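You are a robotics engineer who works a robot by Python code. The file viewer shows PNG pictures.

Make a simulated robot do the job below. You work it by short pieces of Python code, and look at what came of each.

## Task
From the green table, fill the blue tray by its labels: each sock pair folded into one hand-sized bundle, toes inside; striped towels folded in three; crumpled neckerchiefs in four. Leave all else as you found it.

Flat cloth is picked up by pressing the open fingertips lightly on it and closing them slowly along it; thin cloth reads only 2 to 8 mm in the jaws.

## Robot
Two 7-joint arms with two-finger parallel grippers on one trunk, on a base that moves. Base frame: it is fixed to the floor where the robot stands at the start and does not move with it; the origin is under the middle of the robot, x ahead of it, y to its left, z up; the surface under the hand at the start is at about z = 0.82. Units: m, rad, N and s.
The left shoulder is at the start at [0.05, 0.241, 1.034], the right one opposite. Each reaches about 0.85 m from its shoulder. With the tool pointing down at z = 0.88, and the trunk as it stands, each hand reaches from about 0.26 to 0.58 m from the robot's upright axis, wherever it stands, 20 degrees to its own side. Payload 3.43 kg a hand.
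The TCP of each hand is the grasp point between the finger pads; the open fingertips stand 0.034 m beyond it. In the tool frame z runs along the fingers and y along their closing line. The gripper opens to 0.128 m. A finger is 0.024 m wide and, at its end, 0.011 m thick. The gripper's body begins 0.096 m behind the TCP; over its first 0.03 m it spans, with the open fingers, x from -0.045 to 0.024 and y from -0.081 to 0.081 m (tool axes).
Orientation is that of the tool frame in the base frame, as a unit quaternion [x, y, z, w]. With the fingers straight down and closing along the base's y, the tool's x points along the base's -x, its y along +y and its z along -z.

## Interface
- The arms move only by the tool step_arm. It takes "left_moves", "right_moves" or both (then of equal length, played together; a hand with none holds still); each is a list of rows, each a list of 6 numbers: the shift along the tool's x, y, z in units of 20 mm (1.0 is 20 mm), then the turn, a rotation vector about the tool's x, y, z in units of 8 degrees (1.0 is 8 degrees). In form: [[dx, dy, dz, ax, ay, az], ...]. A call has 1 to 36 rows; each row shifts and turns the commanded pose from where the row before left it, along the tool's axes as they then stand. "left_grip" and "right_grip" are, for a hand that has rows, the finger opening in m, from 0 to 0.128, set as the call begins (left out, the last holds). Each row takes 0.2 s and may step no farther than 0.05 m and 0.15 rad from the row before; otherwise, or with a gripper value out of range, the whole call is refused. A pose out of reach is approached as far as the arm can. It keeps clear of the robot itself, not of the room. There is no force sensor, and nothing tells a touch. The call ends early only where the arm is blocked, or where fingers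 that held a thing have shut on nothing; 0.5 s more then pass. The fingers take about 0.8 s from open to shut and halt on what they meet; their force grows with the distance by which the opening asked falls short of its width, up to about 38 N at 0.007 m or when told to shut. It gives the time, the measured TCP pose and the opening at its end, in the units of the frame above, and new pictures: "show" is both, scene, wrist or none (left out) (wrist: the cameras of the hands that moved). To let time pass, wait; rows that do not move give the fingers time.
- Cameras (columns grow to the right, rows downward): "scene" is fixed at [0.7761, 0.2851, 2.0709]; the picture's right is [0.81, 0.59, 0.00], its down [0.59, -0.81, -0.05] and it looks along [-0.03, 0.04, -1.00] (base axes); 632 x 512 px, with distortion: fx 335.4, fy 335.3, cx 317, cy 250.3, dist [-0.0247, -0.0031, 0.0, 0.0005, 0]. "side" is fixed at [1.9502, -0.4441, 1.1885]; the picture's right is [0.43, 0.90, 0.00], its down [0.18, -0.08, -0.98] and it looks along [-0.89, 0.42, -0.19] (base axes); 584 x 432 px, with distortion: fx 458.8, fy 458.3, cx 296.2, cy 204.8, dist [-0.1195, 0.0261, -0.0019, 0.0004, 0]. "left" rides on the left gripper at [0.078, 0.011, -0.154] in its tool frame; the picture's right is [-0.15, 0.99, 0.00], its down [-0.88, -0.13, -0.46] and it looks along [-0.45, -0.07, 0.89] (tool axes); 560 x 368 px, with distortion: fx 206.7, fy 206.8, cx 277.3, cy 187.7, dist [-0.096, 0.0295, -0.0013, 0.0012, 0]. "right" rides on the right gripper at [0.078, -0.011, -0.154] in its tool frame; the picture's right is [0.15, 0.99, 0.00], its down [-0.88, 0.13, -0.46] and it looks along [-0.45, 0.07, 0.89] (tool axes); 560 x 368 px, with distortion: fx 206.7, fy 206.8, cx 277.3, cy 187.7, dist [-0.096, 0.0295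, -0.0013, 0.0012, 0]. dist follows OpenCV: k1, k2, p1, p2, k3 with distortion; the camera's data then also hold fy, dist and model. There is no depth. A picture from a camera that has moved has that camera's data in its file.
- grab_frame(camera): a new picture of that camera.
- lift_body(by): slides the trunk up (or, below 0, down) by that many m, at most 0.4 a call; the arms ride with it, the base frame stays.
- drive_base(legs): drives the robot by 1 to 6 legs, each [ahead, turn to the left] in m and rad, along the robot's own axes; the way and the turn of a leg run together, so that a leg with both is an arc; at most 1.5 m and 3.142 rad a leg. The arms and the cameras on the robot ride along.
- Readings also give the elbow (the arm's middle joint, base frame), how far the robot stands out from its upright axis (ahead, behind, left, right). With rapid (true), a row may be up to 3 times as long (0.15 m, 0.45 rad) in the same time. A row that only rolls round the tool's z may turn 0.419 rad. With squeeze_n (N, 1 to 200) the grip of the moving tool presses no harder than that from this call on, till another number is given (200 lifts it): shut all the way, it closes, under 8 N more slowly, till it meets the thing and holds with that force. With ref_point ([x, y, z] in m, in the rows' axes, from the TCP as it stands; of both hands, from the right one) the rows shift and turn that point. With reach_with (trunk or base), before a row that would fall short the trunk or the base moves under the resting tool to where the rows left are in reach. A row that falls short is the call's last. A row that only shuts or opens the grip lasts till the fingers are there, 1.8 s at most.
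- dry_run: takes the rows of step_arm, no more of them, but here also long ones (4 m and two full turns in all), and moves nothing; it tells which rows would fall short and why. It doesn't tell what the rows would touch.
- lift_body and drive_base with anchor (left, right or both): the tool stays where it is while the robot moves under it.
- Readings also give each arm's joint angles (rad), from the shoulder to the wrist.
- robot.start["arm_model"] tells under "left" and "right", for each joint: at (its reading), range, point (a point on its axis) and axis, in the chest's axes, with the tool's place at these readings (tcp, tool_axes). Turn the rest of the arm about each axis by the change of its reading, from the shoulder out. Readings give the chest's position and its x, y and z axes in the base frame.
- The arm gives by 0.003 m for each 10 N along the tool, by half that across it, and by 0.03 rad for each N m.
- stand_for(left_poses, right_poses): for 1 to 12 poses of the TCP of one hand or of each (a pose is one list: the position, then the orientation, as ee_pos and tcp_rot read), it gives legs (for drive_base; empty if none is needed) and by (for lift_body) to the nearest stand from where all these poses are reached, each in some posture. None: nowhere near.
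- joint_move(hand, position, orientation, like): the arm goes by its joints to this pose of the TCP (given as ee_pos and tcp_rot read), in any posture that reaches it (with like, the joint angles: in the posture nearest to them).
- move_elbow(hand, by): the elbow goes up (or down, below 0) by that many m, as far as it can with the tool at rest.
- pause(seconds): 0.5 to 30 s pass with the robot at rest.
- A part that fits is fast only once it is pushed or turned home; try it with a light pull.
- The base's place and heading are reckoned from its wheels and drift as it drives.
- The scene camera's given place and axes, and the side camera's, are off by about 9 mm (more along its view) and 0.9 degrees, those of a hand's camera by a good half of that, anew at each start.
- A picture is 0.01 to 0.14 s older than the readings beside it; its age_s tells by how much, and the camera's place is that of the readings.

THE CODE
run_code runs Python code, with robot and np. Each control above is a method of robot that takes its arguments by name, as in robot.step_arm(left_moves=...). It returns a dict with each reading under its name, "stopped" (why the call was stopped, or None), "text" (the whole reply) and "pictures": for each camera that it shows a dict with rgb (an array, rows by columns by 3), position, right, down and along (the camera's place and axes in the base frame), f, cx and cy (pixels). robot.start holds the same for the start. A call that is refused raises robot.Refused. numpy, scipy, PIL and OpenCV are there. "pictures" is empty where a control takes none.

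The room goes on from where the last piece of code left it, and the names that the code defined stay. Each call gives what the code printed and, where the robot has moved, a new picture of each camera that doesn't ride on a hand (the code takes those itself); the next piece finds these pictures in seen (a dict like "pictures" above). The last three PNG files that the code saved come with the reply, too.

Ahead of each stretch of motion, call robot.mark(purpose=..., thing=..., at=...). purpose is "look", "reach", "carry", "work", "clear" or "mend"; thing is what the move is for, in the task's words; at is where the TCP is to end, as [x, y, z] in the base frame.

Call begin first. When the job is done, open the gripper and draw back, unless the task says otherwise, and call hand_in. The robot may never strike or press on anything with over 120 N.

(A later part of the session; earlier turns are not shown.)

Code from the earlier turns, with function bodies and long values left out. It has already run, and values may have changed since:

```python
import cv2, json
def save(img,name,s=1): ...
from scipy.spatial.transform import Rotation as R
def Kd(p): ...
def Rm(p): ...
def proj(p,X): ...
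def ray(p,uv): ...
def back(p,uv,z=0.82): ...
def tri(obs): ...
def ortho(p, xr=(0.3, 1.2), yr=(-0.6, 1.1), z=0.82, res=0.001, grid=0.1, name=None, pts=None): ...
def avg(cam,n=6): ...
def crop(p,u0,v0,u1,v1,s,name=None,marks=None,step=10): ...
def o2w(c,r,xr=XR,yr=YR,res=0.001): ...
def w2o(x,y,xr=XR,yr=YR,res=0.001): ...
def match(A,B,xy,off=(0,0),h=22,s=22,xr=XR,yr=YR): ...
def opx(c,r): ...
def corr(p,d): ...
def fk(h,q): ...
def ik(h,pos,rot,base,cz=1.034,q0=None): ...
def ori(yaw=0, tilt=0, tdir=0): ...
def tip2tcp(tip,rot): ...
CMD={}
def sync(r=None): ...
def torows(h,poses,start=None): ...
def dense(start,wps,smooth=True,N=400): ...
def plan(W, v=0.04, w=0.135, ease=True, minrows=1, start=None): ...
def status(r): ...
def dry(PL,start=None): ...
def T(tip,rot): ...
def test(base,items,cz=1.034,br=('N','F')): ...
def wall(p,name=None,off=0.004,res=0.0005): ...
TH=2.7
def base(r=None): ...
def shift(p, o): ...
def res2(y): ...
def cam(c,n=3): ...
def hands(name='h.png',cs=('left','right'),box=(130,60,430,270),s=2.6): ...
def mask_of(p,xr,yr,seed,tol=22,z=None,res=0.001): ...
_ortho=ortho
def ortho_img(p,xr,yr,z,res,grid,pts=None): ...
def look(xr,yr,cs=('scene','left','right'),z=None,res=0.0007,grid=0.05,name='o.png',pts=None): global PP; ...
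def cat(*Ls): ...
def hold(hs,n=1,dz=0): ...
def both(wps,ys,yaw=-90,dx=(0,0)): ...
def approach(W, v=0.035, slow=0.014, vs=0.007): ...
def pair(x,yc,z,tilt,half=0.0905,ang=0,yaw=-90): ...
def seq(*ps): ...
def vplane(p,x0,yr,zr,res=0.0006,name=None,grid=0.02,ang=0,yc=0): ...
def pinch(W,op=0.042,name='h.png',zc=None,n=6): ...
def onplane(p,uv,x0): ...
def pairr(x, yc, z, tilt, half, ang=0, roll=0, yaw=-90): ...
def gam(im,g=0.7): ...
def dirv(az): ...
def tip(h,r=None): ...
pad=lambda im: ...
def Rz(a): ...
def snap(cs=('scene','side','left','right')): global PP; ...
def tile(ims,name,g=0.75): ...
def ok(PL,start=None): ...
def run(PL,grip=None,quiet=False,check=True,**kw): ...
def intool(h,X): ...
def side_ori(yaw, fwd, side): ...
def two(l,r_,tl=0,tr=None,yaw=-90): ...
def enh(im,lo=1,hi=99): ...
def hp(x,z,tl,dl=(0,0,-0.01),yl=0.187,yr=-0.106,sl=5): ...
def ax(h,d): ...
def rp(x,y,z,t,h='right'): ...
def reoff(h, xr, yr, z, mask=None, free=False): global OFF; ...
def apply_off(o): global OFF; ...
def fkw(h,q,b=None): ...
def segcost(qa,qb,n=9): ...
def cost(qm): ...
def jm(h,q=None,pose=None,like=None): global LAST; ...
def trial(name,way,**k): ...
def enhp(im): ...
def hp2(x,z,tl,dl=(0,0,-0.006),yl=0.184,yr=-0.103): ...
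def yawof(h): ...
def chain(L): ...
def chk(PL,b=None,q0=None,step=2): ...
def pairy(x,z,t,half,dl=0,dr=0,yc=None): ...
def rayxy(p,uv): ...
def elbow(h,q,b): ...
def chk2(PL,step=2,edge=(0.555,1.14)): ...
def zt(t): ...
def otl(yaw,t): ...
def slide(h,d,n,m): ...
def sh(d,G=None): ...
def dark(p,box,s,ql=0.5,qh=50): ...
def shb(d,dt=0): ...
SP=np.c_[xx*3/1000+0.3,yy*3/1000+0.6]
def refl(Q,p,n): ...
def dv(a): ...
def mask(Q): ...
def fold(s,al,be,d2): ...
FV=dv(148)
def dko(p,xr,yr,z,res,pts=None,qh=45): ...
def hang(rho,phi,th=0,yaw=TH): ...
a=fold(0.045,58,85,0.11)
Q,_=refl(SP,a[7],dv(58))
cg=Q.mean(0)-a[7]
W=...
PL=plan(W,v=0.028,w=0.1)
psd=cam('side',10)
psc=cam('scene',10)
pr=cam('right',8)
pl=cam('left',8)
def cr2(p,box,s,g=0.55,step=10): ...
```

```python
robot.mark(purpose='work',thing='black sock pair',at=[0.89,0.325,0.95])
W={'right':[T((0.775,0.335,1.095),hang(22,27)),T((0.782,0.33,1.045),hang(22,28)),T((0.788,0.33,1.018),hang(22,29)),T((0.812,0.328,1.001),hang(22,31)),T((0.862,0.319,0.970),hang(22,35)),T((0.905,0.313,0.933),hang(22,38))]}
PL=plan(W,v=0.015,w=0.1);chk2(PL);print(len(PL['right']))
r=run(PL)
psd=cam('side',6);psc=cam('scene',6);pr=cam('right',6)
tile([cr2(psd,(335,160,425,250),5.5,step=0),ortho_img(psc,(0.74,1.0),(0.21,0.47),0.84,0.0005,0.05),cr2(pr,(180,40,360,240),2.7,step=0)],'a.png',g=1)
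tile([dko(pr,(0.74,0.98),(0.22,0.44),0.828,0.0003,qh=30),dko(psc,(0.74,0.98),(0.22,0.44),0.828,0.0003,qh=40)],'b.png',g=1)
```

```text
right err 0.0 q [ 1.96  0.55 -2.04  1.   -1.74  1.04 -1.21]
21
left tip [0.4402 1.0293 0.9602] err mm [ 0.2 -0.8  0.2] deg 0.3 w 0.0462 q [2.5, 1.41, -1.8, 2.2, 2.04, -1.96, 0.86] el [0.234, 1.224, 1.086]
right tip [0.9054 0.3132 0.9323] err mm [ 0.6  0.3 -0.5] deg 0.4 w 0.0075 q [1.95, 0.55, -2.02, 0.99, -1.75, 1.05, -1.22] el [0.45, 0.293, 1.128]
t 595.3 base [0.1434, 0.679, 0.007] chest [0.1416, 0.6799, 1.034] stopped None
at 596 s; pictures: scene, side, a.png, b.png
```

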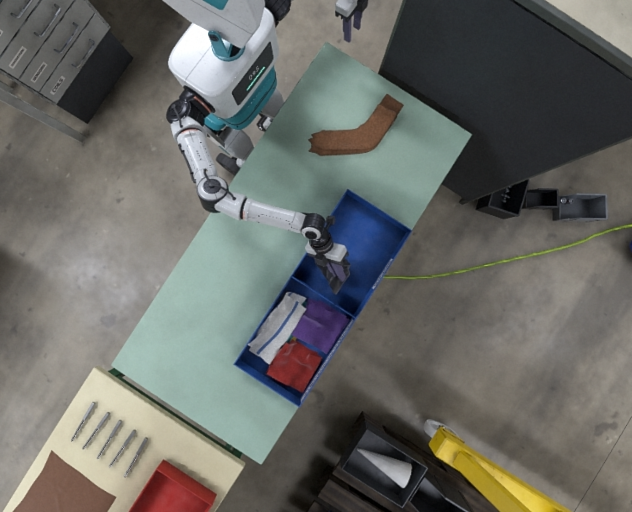

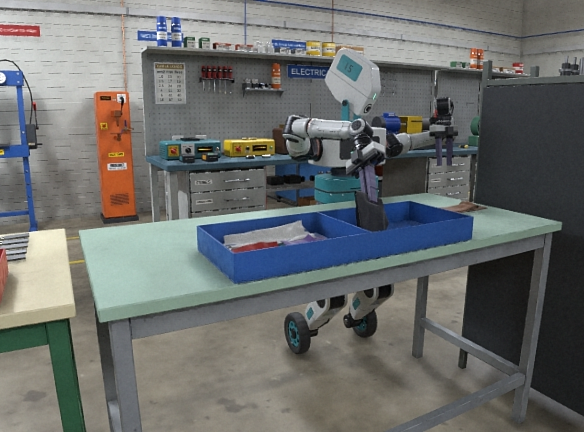

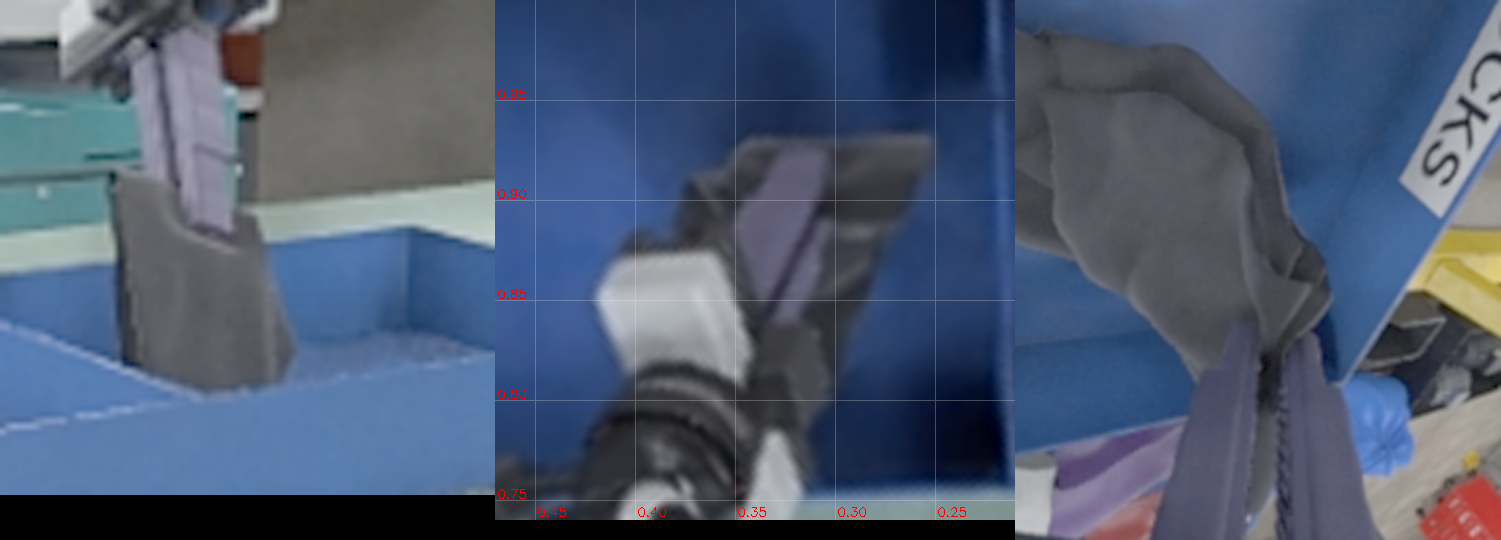

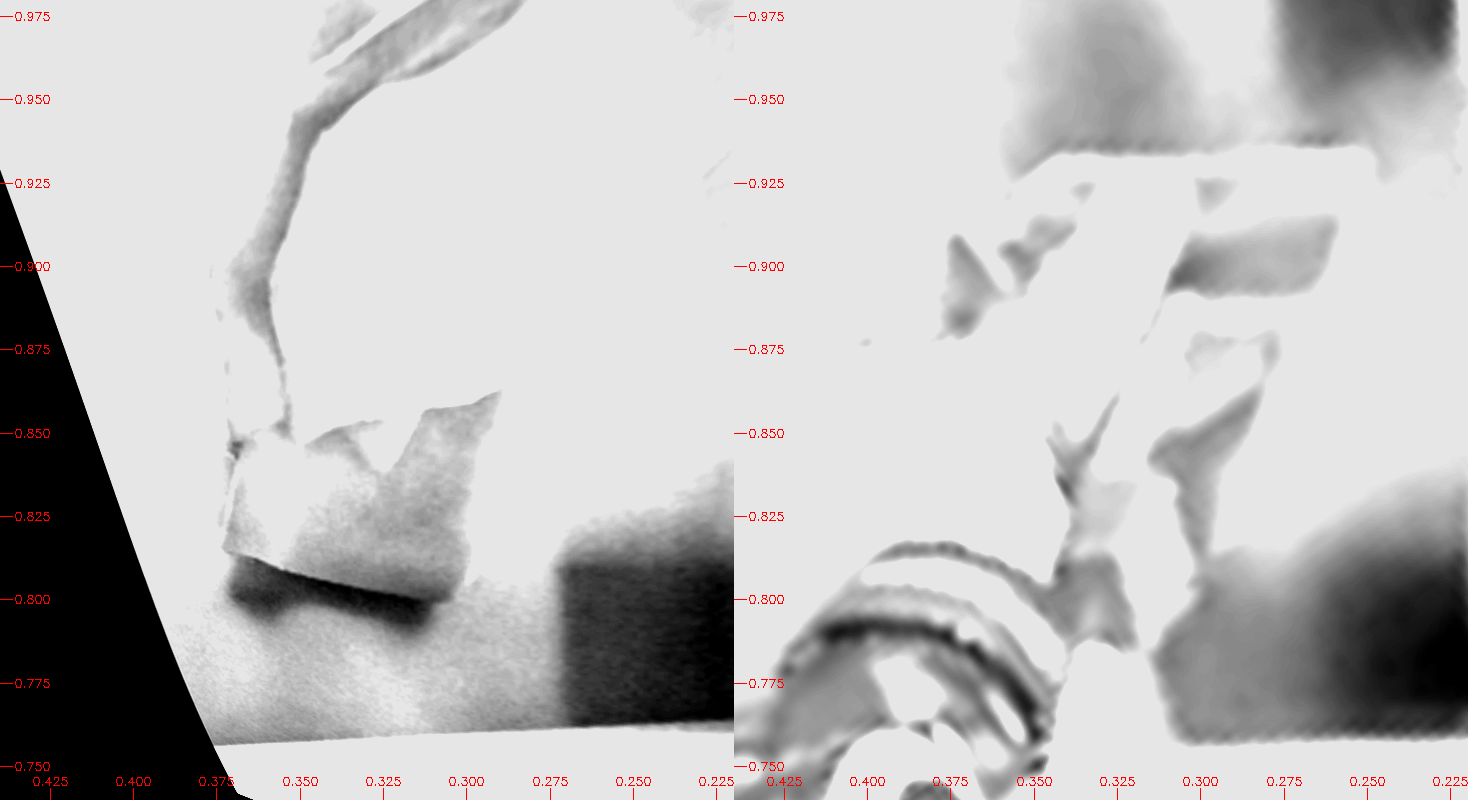

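```python
def col(p,xr,yr,z,res,pts=None,lo=None,hi=None,grid=0.025):
    im=_ortho(p,xr,yr,z=z,res=res,grid=0).astype(float);v=im[im.sum(2)>3];l,h_=np.percentile(v,[1,97])
    l=l if lo is None else lo;h_=h_ if hi is None else hi
    im=(np.clip((im-l)/(h_-l),0,1)*255).astype(np.uint8).copy()
    for g in np.arange(np.ceil(xr[0]/grid)*grid,xr[1],grid): rr=int((xr[1]-g)/res);cv2.line(im,(0,rr),(12,rr),(255,255,0),1);cv2.putText(im,'%.3f'%g,(14,rr+4),0,0.4,(255,255,0),1)
    for g in np.arange(np.ceil(yr[0]/grid)*grid,yr[1],grid): c=int((yr[1]-g)/res);cv2.line(im,(c,im.shape[0]),(c,im.shape[0]-12),(255,255,0),1);cv2.putText(im,'%.3f'%g,(c-18,im.shape[0]-15),0,0.4,(255,255,0),1)
    for q in (pts if pts is not None else []): cv2.circle(im,(int((yr[1]-q[1])/res),int((xr[1]-q[0])/res)),3,(255,0,255),-1)
    return im
def ccr(p,box,s,q=(1,85)):
    im=crop(p,*box,s,step=0).astype(float);l,h_=np.percentile(im,q);return (np.clip((im-l)/(h_-l),0,1)*255).astype(np.uint8)
pr=cam('right',14)
tile([col(pr,(0.76,0.98),(0.24,0.42),0.83,0.0003,lo=12,hi=75),ccr(pr,(130,30,320,200),4.4,(0.5,75))],'a.png',g=1)
```

```text
at 596 s; pictures: a.png
```

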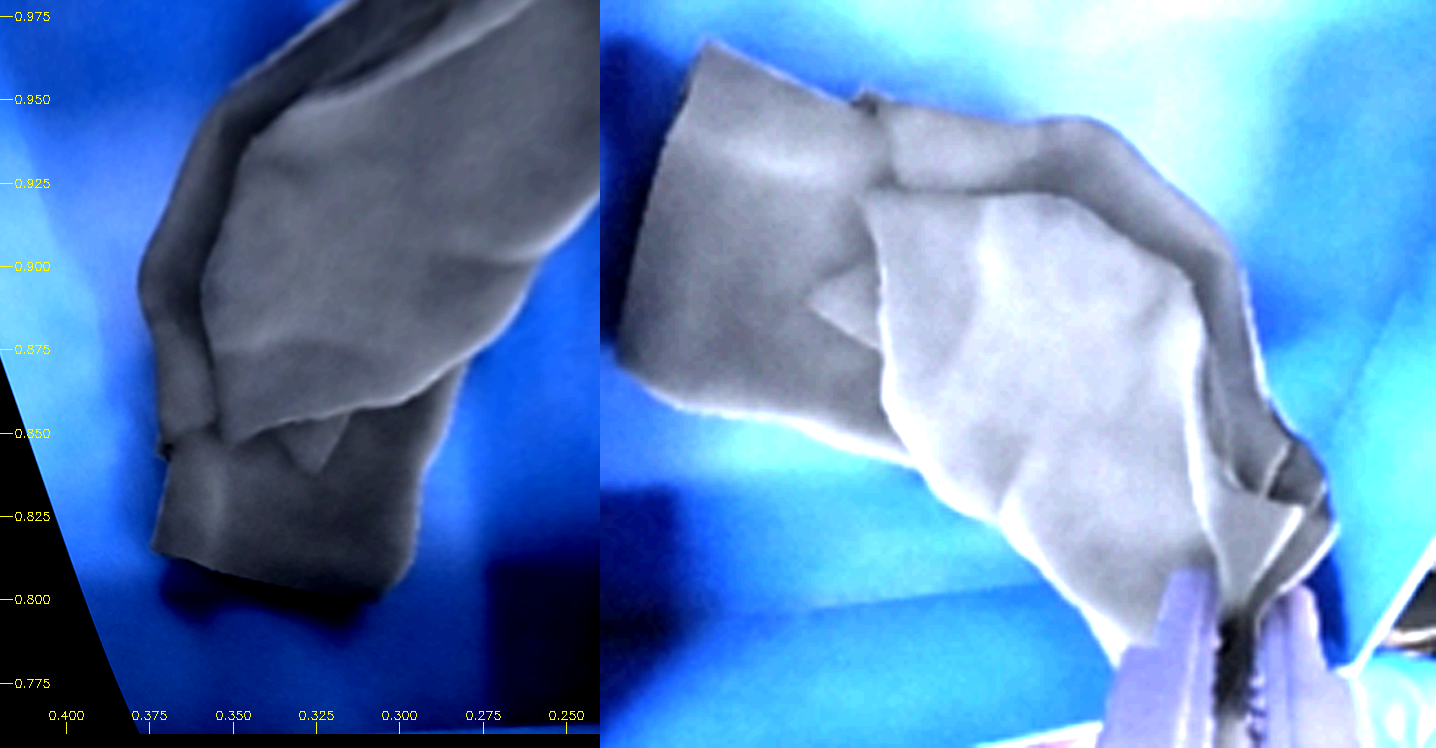

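```python
robot.mark(purpose='work',thing='black sock pair',at=[0.815,0.355,0.892])
W={'right':[T((0.889,0.322,0.924),hang(22,22,16)),T((0.866,0.335,0.903),hang(22,-5,43)),T((0.846,0.345,0.878),hang(22,-31,68)),T((0.833,0.35,0.864),hang(22,-49,85))]}
PL=plan(W,v=0.011,w=0.08);chk2(PL);print(len(PL['right']))
r=run(PL)
psd=cam('side',6);psc=cam('scene',8);pr=cam('right',10)
tile([cr2(psd,(335,170,425,250),5.5,step=0),col(psc,(0.74,0.98),(0.23,0.45),0.85,0.0005,lo=10,hi=120),ccr(pr,(160,50,380,230),2.9,(0.5,80))],'a.png',g=1)
tile([col(pr,(0.76,0.98),(0.24,0.44),0.845,0.0003,lo=10,hi=80)],'b.png',g=1)
```

```text
right err 0.0 q [ 1.95  0.69 -2.03  1.39 -1.83  1.11 -0.46]
11
left tip [0.44   1.0292 0.9603] err mm [-0.  -0.9  0.3] deg 0.3 w 0.0462 q [2.5, 1.41, -1.8, 2.2, 2.04, -1.96, 0.86] el [0.234, 1.224, 1.086]
right tip [0.8336 0.35   0.8634] err mm [ 0.6 -0.1 -0.6] deg 0.4 w 0.0075 q [1.96, 0.69, -2.06, 1.38, -1.81, 1.09, -0.47] el [0.428, 0.257, 1.122]
t 598.1 base [0.1434, 0.679, 0.007] chest [0.1414, 0.6798, 1.0344] stopped None
at 598 s; pictures: scene, side, a.png, b.png
```

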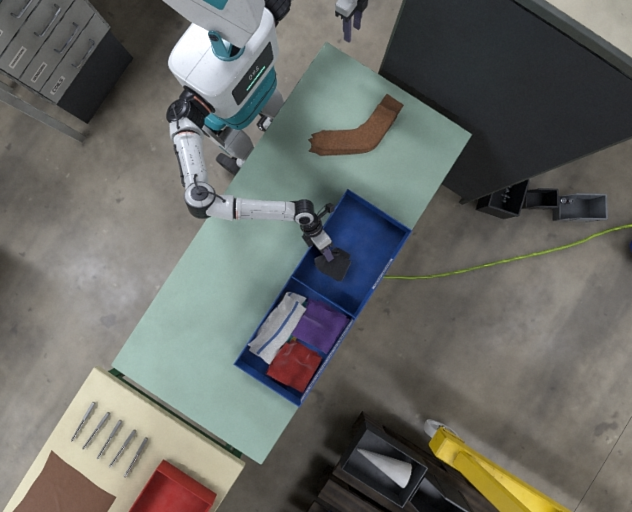

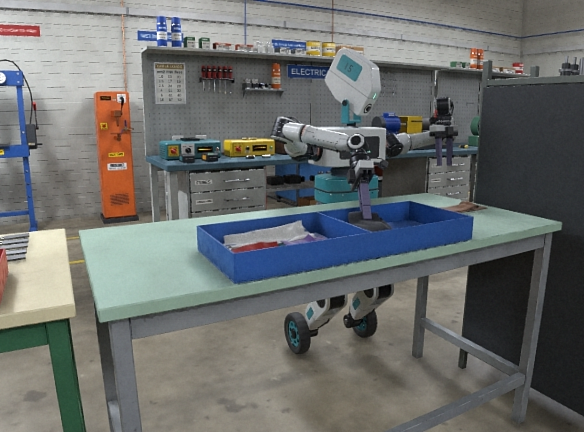

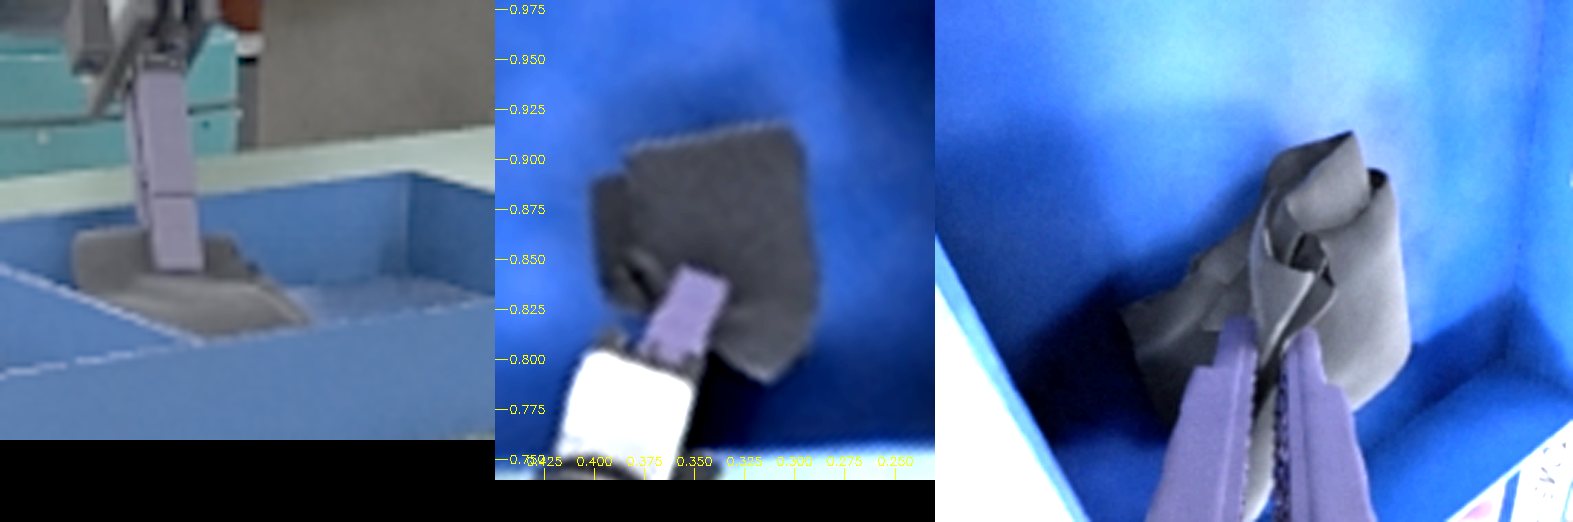

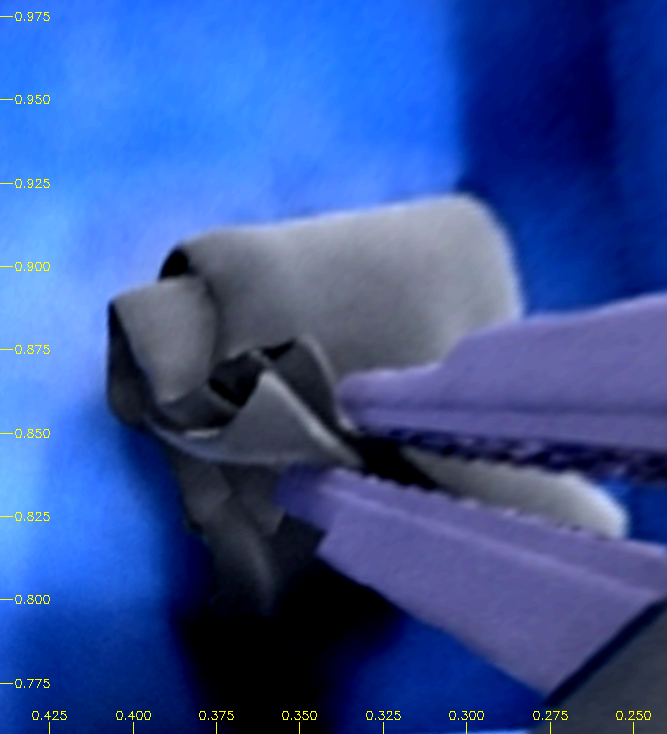

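```python
robot.mark(purpose='work',thing='black sock pair',at=[0.80,0.354,0.89])
PL=plan({'right':[T((0.815,0.354,0.860),ori(-96,28,-6))]},v=0.008,w=0.07)
r=run(PL)
psd=cam('side',6);psc=cam('scene',8);pr=cam('right',10)
tile([cr2(psd,(335,170,425,250),5.5,step=0),col(psc,(0.74,0.98),(0.23,0.45),0.85,0.0005,lo=10,hi=120),ccr(pr,(160,50,380,230),2.9,(0.5,70))],'a.png',g=0.8)
```

```text
left tip [0.4401 1.0294 0.9602] err mm [ 0.1 -0.7  0.2] deg 0.3 w 0.0462 q [2.5, 1.41, -1.8, 2.2, 2.04, -1.96, 0.86] el [0.234, 1.224, 1.086]
right tip [0.8159 0.3535 0.8596] err mm [ 1.  -0.5 -0.3] deg 0.2 w 0.0075 q [1.94, 0.76, -1.98, 1.32, -1.57, 1.11, -0.89] el [0.418, 0.24, 1.113]
t 599.7 base [0.1434, 0.679, 0.007] chest [0.1415, 0.6799, 1.0344] stopped None
at 600 s; pictures: scene, side, a.png
```

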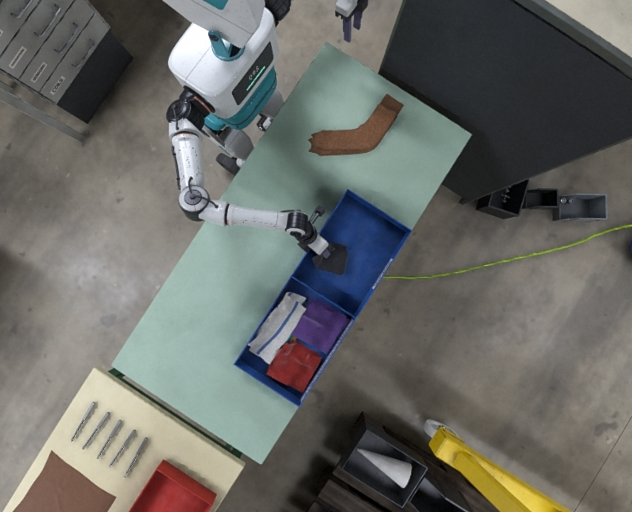

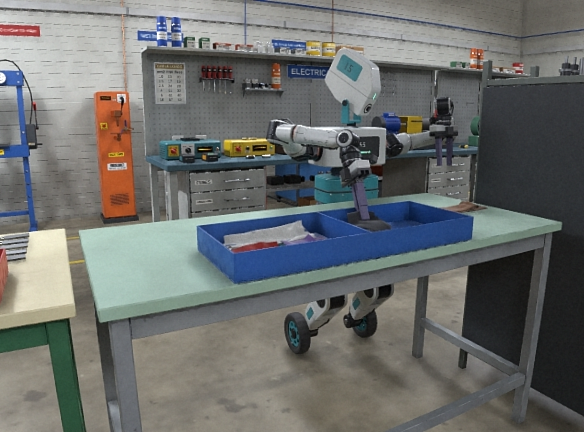

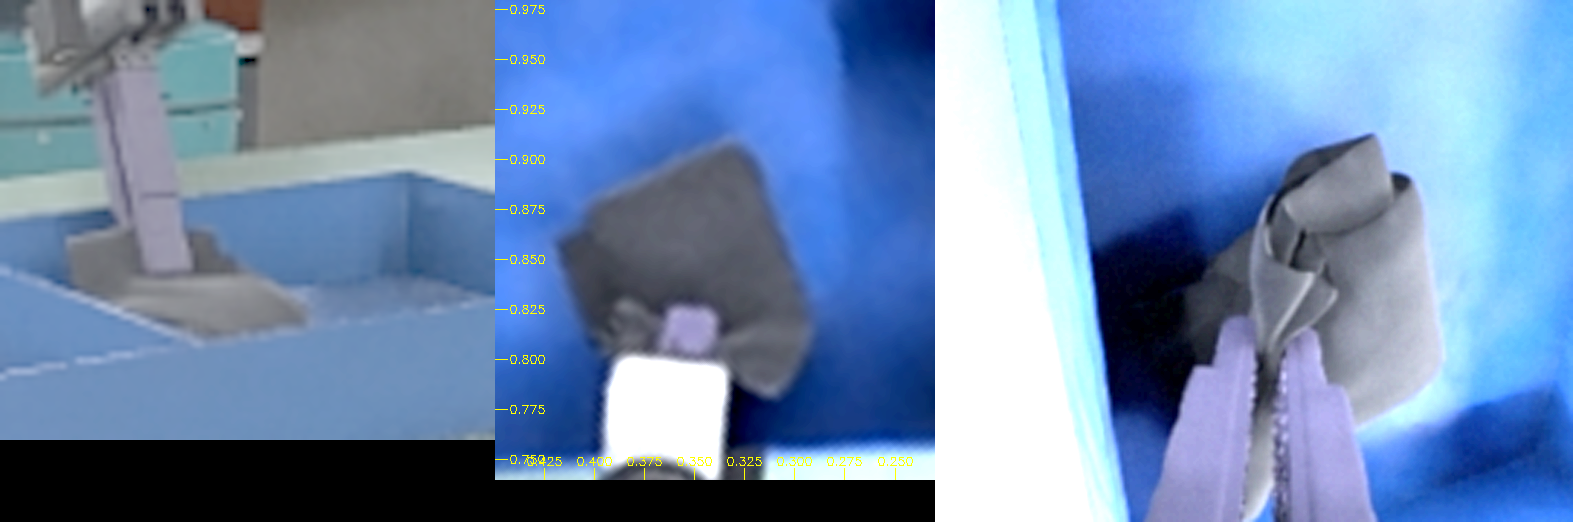

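```python
pr=cam('right',20)
im=crop(pr,225,85,350,200,6.5,step=0).astype(float);im=(np.clip((im-3)/(70-3),0,1)**0.65*255).astype(np.uint8)
tile([im,gam(col(pr,(0.76,0.93),(0.27,0.45),0.835,0.00024,lo=3,hi=70),0.65)],'a.png',g=1);print(pr['position'])
```

```text
[0.72943382 0.43998073 1.02258968]
at 600 s; pictures: a.png
```

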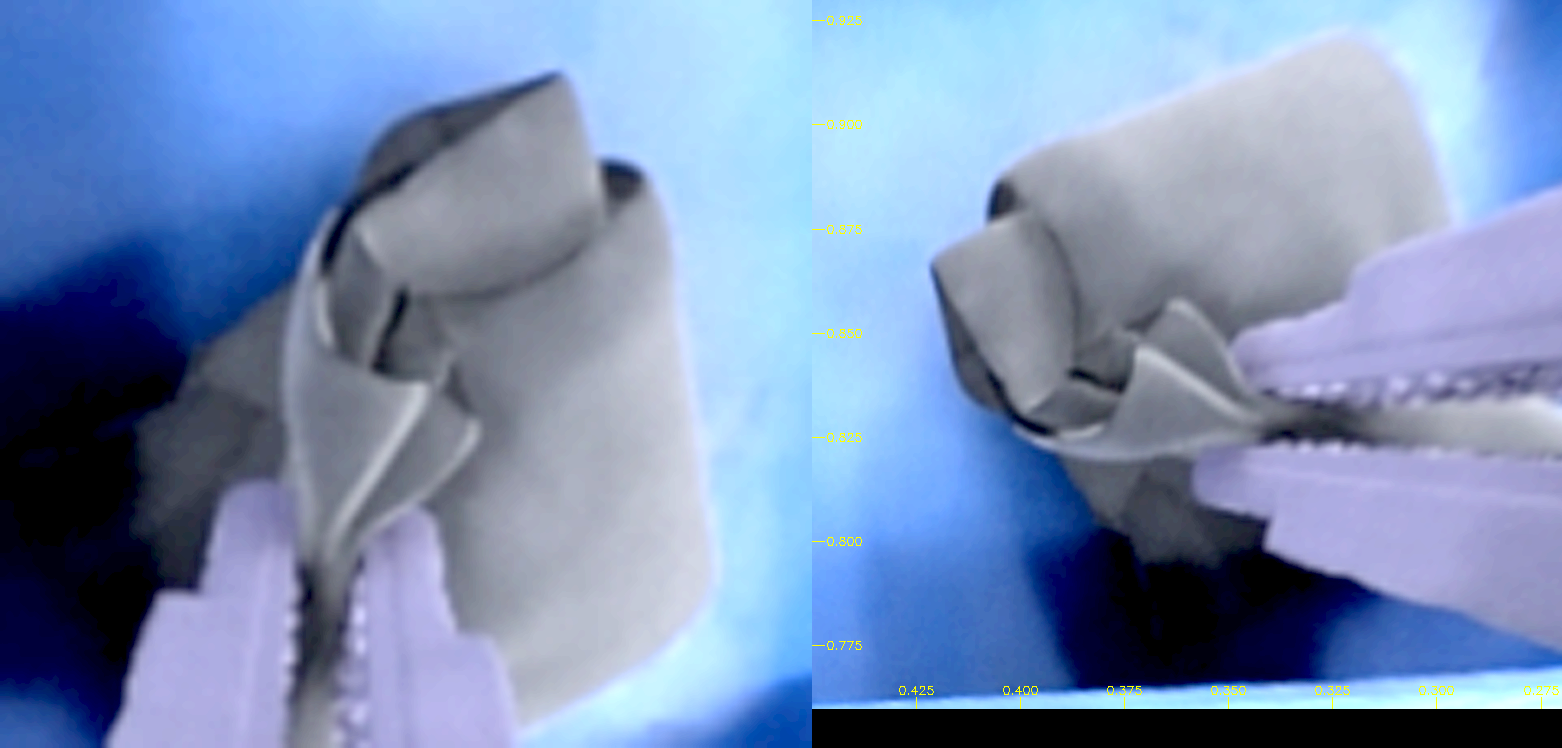

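```python
robot.mark(purpose='mend',thing='black sock pair',at=[0.893,0.34,0.975])
W={'right':[T((0.828,0.353,0.89),hang(20,-28,58,yaw=12)),T((0.866,0.345,0.93),hang(22,10,25,yaw=8)),T((0.915,0.332,0.949),hang(22,39,0,yaw=5))]}
PL=plan(W,v=0.014,w=0.1);chk2(PL);print(len(PL['right']))
r=run(PL)
pr=cam('right',14)
tile([col(pr,(0.76,0.98),(0.25,0.43),0.83,0.0003,lo=8,hi=75),ccr(pr,(130,30,320,200),4.4,(0.5,75))],'a.png',g=0.9)
```

```text
right err 0.0 q [ 1.96  0.52 -2.01  0.96 -1.73  1.03 -1.26]
11
left tip [0.4401 1.0292 0.9603] err mm [ 0.1 -0.9  0.3] deg 0.3 w 0.0462 q [2.5, 1.41, -1.8, 2.2, 2.04, -1.96, 0.86] el [0.234, 1.224, 1.086]
right tip [0.9155 0.3322 0.9482] err mm [ 0.6  0.3 -0.7] deg 0.3 w 0.0075 q [1.96, 0.51, -2.01, 0.96, -1.72, 1.03, -1.26] el [0.454, 0.304, 1.133]
t 602.2 base [0.1434, 0.679, 0.007] chest [0.1415, 0.6798, 1.0345] stopped None
at 603 s; pictures: scene, side, a.png
```

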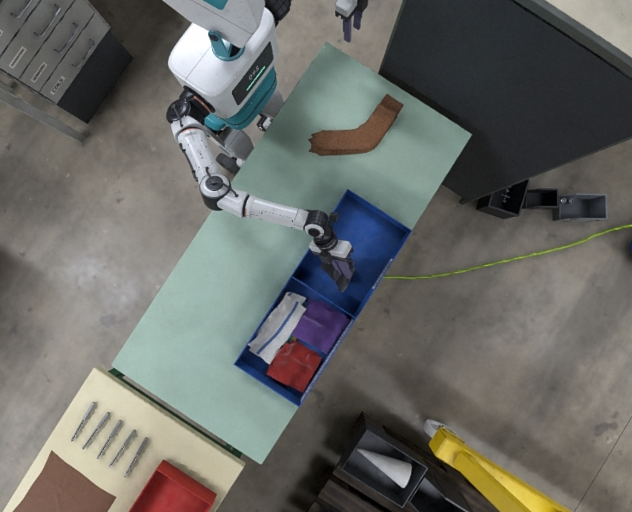

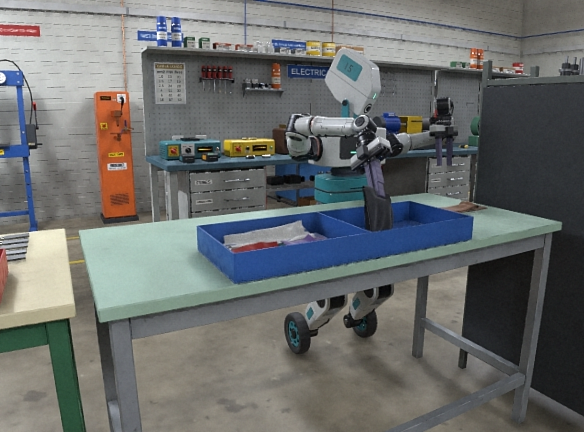

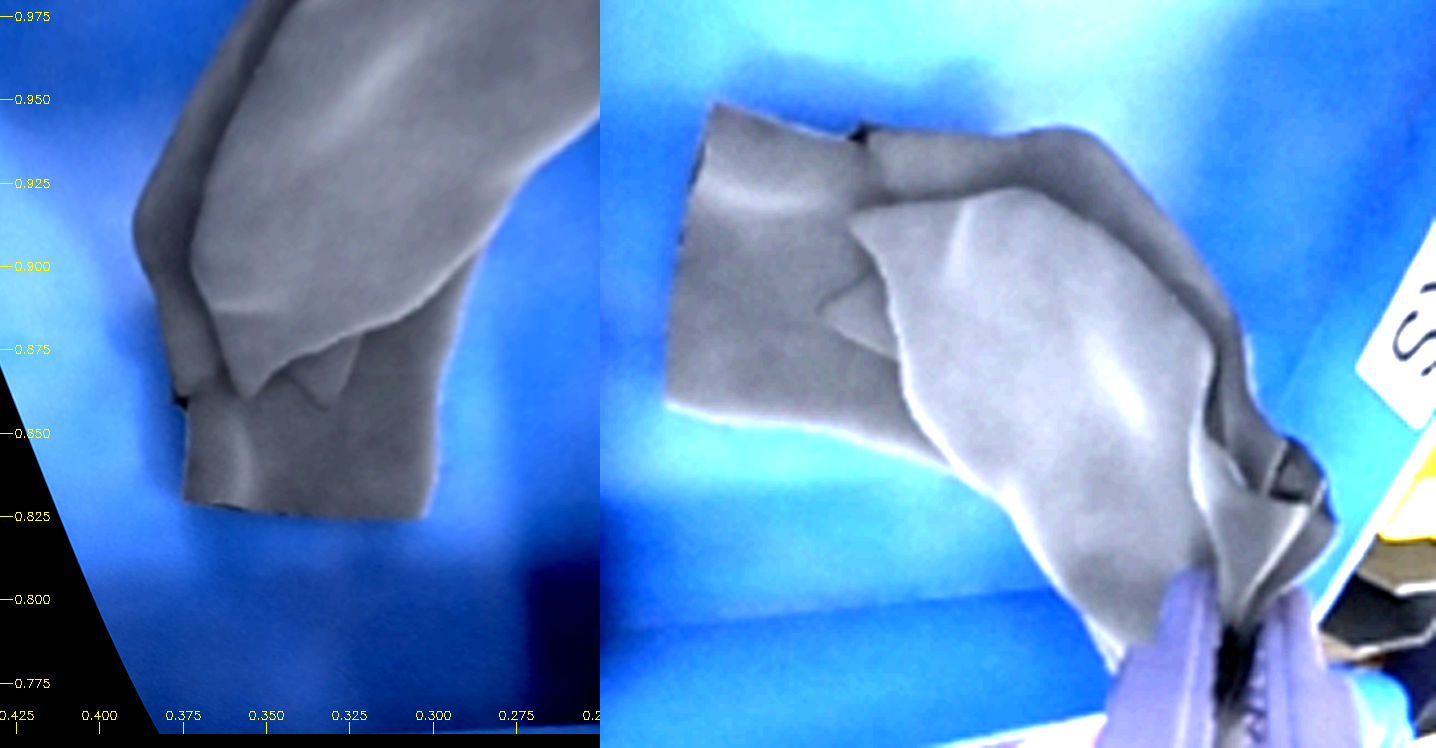

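```python
robot.mark(purpose='work',thing='black sock pair',at=[0.805,0.36,0.892])
W={'right':[T((0.888,0.339,0.941),hang(22,20,18,yaw=6)),T((0.856,0.349,0.918),hang(22,-9,44,yaw=8)),T((0.831,0.356,0.886),hang(22,-37,68,yaw=10)),T((0.820,0.359,0.863),hang(22,-56,85,yaw=12))]}
PL=plan(W,v=0.012,w=0.08);chk2(PL);print(len(PL['right']))
r=run(PL)
psd=cam('side',6);psc=cam('scene',8);pr=cam('right',14)
im=crop(pr,215,85,350,200,5,step=0).astype(float);im=(np.clip((im-3)/(70-3),0,1)**0.65*255).astype(np.uint8)
tile([gam(col(psc,(0.74,0.98),(0.25,0.45),0.85,0.0005,lo=10,hi=120),0.8),im,gam(col(pr,(0.76,0.93),(0.28,0.44),0.835,0.0003,lo=3,hi=70),0.65)],'a.png',g=1)
```

```text
right err 0.0 q [ 1.96  0.71 -2.    1.33 -1.64  1.13 -0.76]
12
left tip [0.4401 1.0293 0.9602] err mm [ 0.1 -0.8  0.2] deg 0.3 w 0.0462 q [2.5, 1.41, -1.8, 2.2, 2.04, -1.96, 0.86] el [0.233, 1.224, 1.086]
right tip [0.8206 0.3588 0.8627] err mm [ 0.6 -0.3 -0.3] deg 0.2 w 0.0075 q [1.94, 0.72, -1.98, 1.32, -1.64, 1.13, -0.76] el [0.425, 0.25, 1.117]
t 605.4 base [0.1434, 0.679, 0.007] chest [0.1415, 0.6799, 1.0345] stopped None
at 606 s; pictures: scene, side, a.png
```

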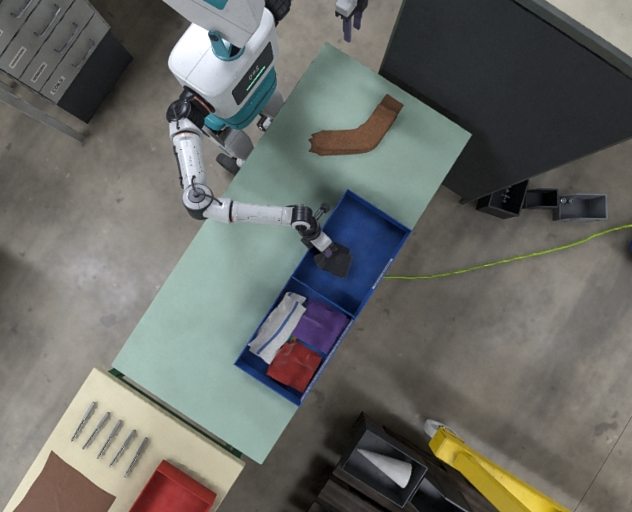

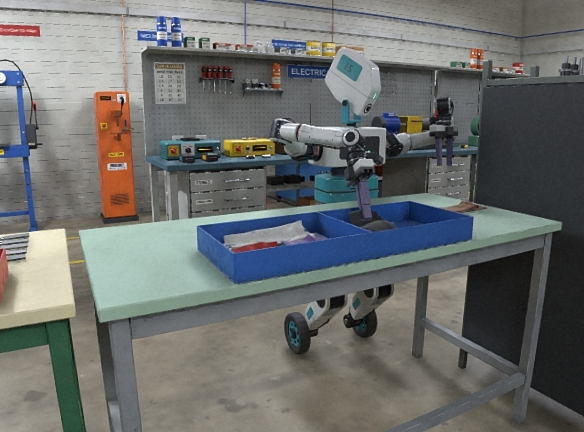

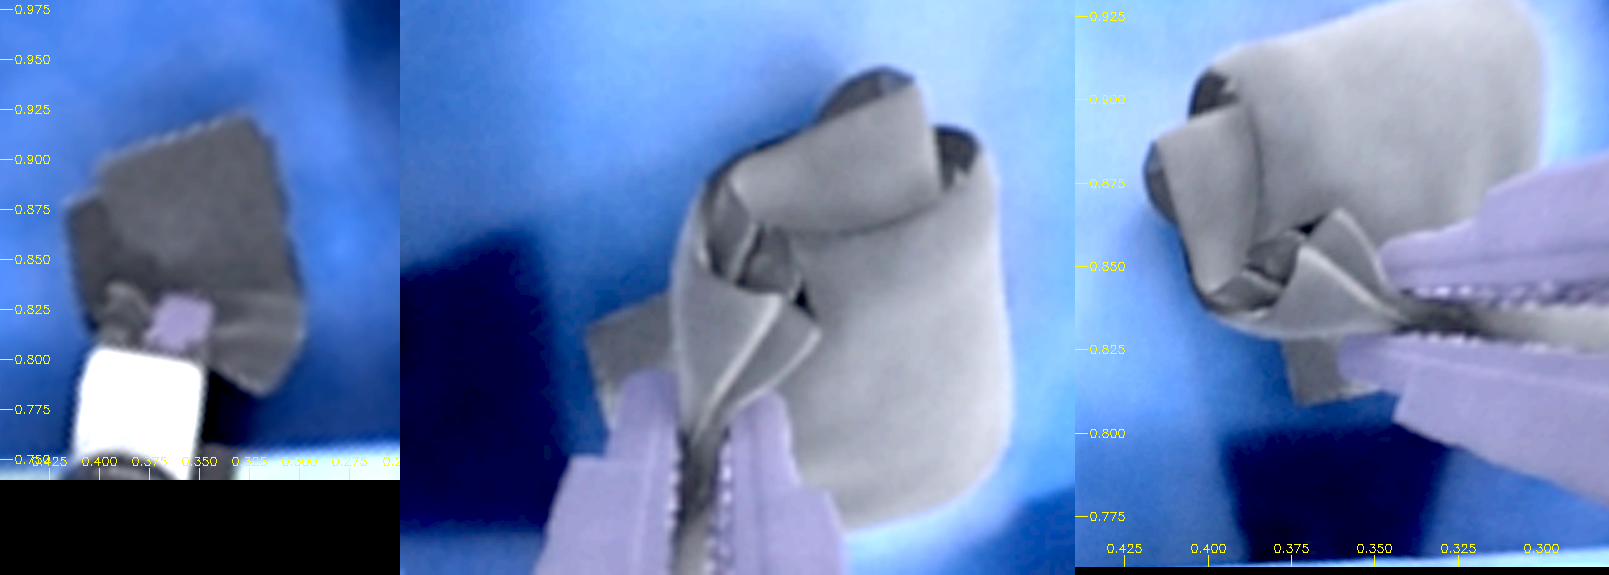

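```python
robot.mark(purpose='clear',thing='black sock pair',at=[0.745,0.37,0.98])
ro=CMD['right'][1]
A={'right':[T((0.82-0.007*min(1,(i+1)/3),0.359+0.001,0.863-0.003*min(1,(i+1)/3)),ro) for i in range(4)]}
B=plan({'right':[T((0.803,0.362,0.879),ro),T((0.789,0.364,0.902),ro),T((0.765,0.37,0.945),ro)]},v=0.014,start={'right':A['right'][-1]})
r=run(cat(A,B),grip={'right':0.034},squeeze_n=200)
psd=cam('side',6);psc=cam('scene',10);pr=cam('right',14)
im=crop(pr,235,85,370,200,5,step=0).astype(float);im=(np.clip((im-3)/(80-3),0,1)**0.65*255).astype(np.uint8)
tile([gam(col(psc,(0.74,0.98),(0.25,0.45),0.85,0.0005,lo=10,hi=120),0.8),im,cr2(psd,(335,180,425,250),5.5,step=0)],'a.png',g=1)
```

```text
left tip [0.44   1.0293 0.9603] err mm [-0.  -0.8  0.3] deg 0.3 w 0.0462 q [2.5, 1.41, -1.8, 2.2, 2.04, -1.96, 0.86] el [0.234, 1.224, 1.086]
right tip [0.7656 0.3697 0.946 ] err mm [ 0.6 -0.4  1. ] deg 0.2 w 0.0345 q [2.15, 0.8, -1.96, 1.52, -1.58, 1.32, -0.71] el [0.389, 0.23, 1.153]
t 608.7 base [0.1434, 0.679, 0.007] chest [0.1414, 0.6799, 1.0344] stopped None
at 609 s; pictures: scene, side, a.png
```

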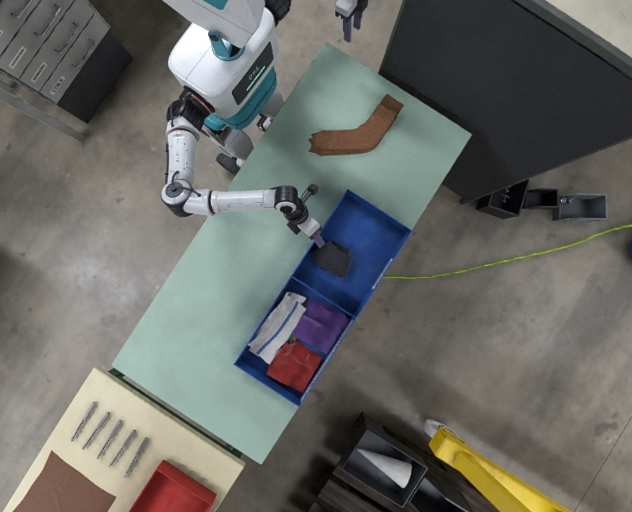

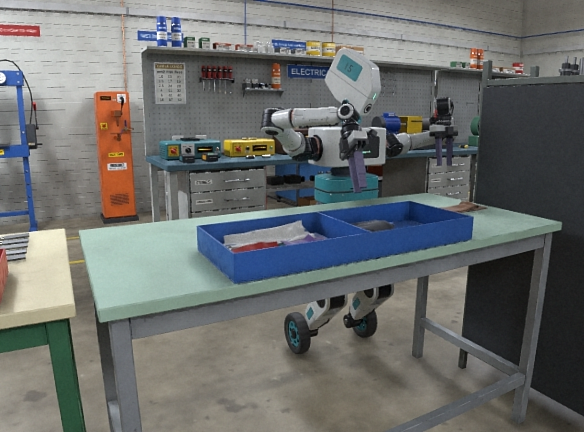

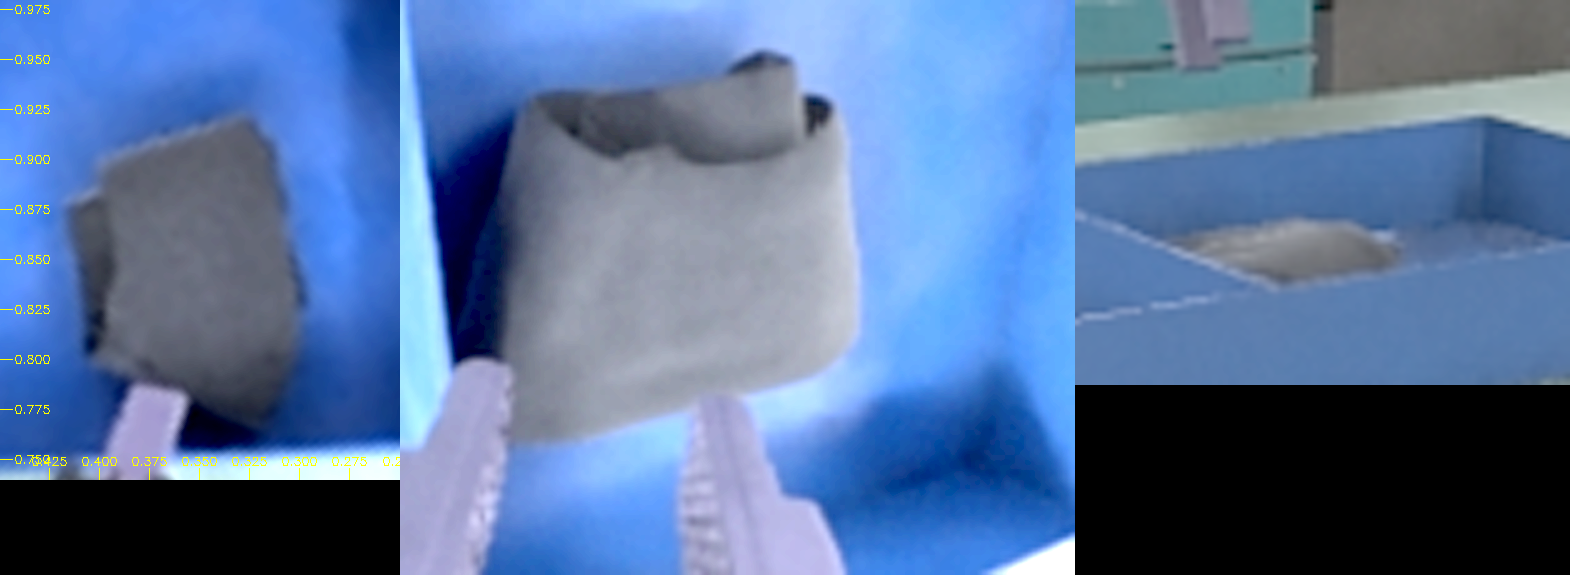

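```python
C=np.array([0.651,0.771])+FV*0.002
robot.mark(purpose='reach',thing='brown sock pair',at=[C[0],C[1],0.91])
PL=plan({'right':[T((0.715,0.50,0.955),ori(-78,16,5)),T((0.665,0.70,0.92),ori(-43,4,20)),T((*C,0.875),ori(-32.5))]},v=0.04,w=0.135);chk2(PL)
r=run(PL,grip={'right':0.082})
pr=cam('right',8);psc=cam('scene',8)
pts=[C+dv(57.5)*a+FV*b for a in (-0.052,-0.041,0.041,0.052) for b in (-0.012,0.012)]
tile([col(pr,(0.48,0.76),(0.62,1.02),0.826,0.0005,pts),col(psc,(0.48,0.76),(0.62,1.02),0.826,0.0005,pts)],'a.png',g=0.9)
```

```text
right err 0.0 q [ 1.89 -0.22 -1.74  0.81 -1.19  1.62 -1.56]
left tip [0.44   1.0292 0.9603] err mm [-0.  -0.9  0.3] deg 0.3 w 0.0462 q [2.5, 1.41, -1.8, 2.2, 2.04, -1.96, 0.86] el [0.234, 1.224, 1.086]
right tip [0.6491 0.7719 0.8749] err mm [-0.2 -0.2 -0.1] deg 0.1 w 0.082 q [1.88, -0.22, -1.73, 0.81, -1.19, 1.62, -1.55] el [0.477, 0.527, 1.123]
t 611.7 base [0.1434, 0.679, 0.007] chest [0.1414, 0.6799, 1.0342] stopped None
at 612 s; pictures: scene, side, a.png
```

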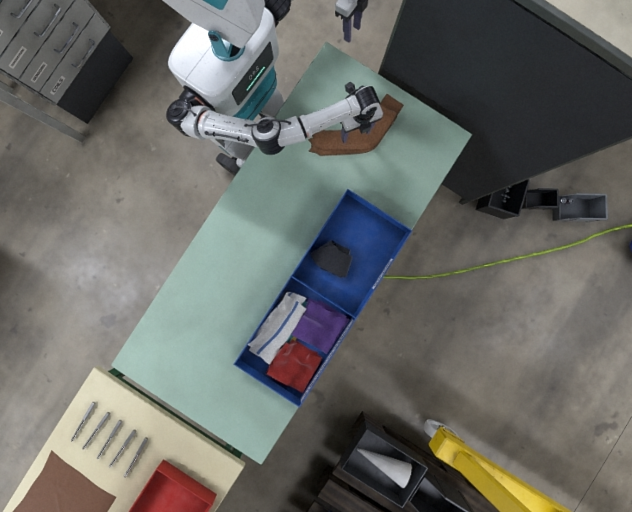

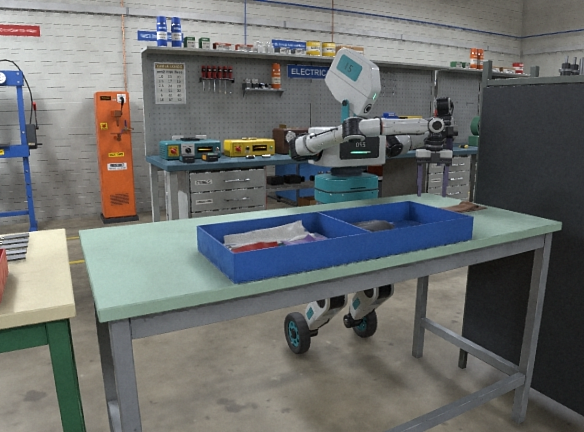

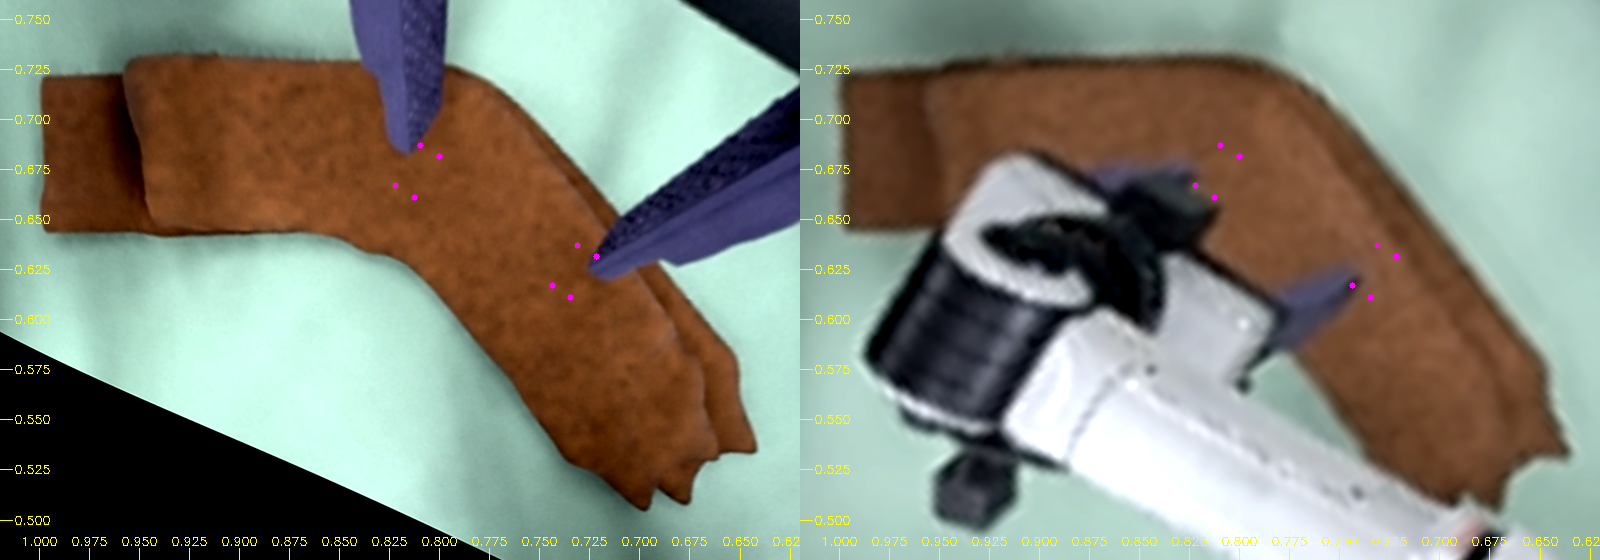

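```python
robot.mark(purpose='reach',thing='brown sock pair',at=[C[0],C[1],0.857])
r=run(approach({'right':[T((*C,0.8198),ori(-32.5))]},v=0.025))
r=run(hold(['right'],8),grip={'right':0},squeeze_n=30)
pr=cam('right',8);psc=cam('scene',6)
tile([gam(crop(pr,110,40,450,260,2.6,step=0),0.75),col(psc,(0.48,0.76),(0.62,1.02),0.826,0.0006)],'a.png',g=1)
```

```text
left tip [0.4395 1.0292 0.9606] err mm [-0.5 -0.9  0.6] deg 0.3 w 0.0462 q [2.5, 1.41, -1.8, 2.2, 2.04, -1.96, 0.86] el [0.234, 1.224, 1.086]
right tip [0.6492 0.7714 0.8242] err mm [-0.1 -0.7  4.4] deg 0.1 w 0.082 q [1.82, -0.2, -1.8, 0.88, -1.21, 1.52, -1.52] el [0.484, 0.521, 1.103]
t 613.2 base [0.1434, 0.679, 0.007] chest [0.1409, 0.6798, 1.0344] stopped None
left tip [0.4395 1.0292 0.9605] err mm [-0.5 -0.9  0.5] deg 0.3 w 0.0462 q [2.5, 1.41, -1.8, 2.2, 2.04, -1.96, 0.86] el [0.234, 1.224, 1.086]
right tip [0.6495 0.7717 0.8241] err mm [ 0.3 -0.4  4.3] deg 0.3 w 0.009 q [1.82, -0.2, -1.8, 0.87, -1.2, 1.52, -1.53] el [0.484, 0.522, 1.103]
t 617.6 base [0.1434, 0.679, 0.007] chest [0.1409, 0.6798, 1.0342] stopped None
at 618 s; pictures: scene, side, a.png
```

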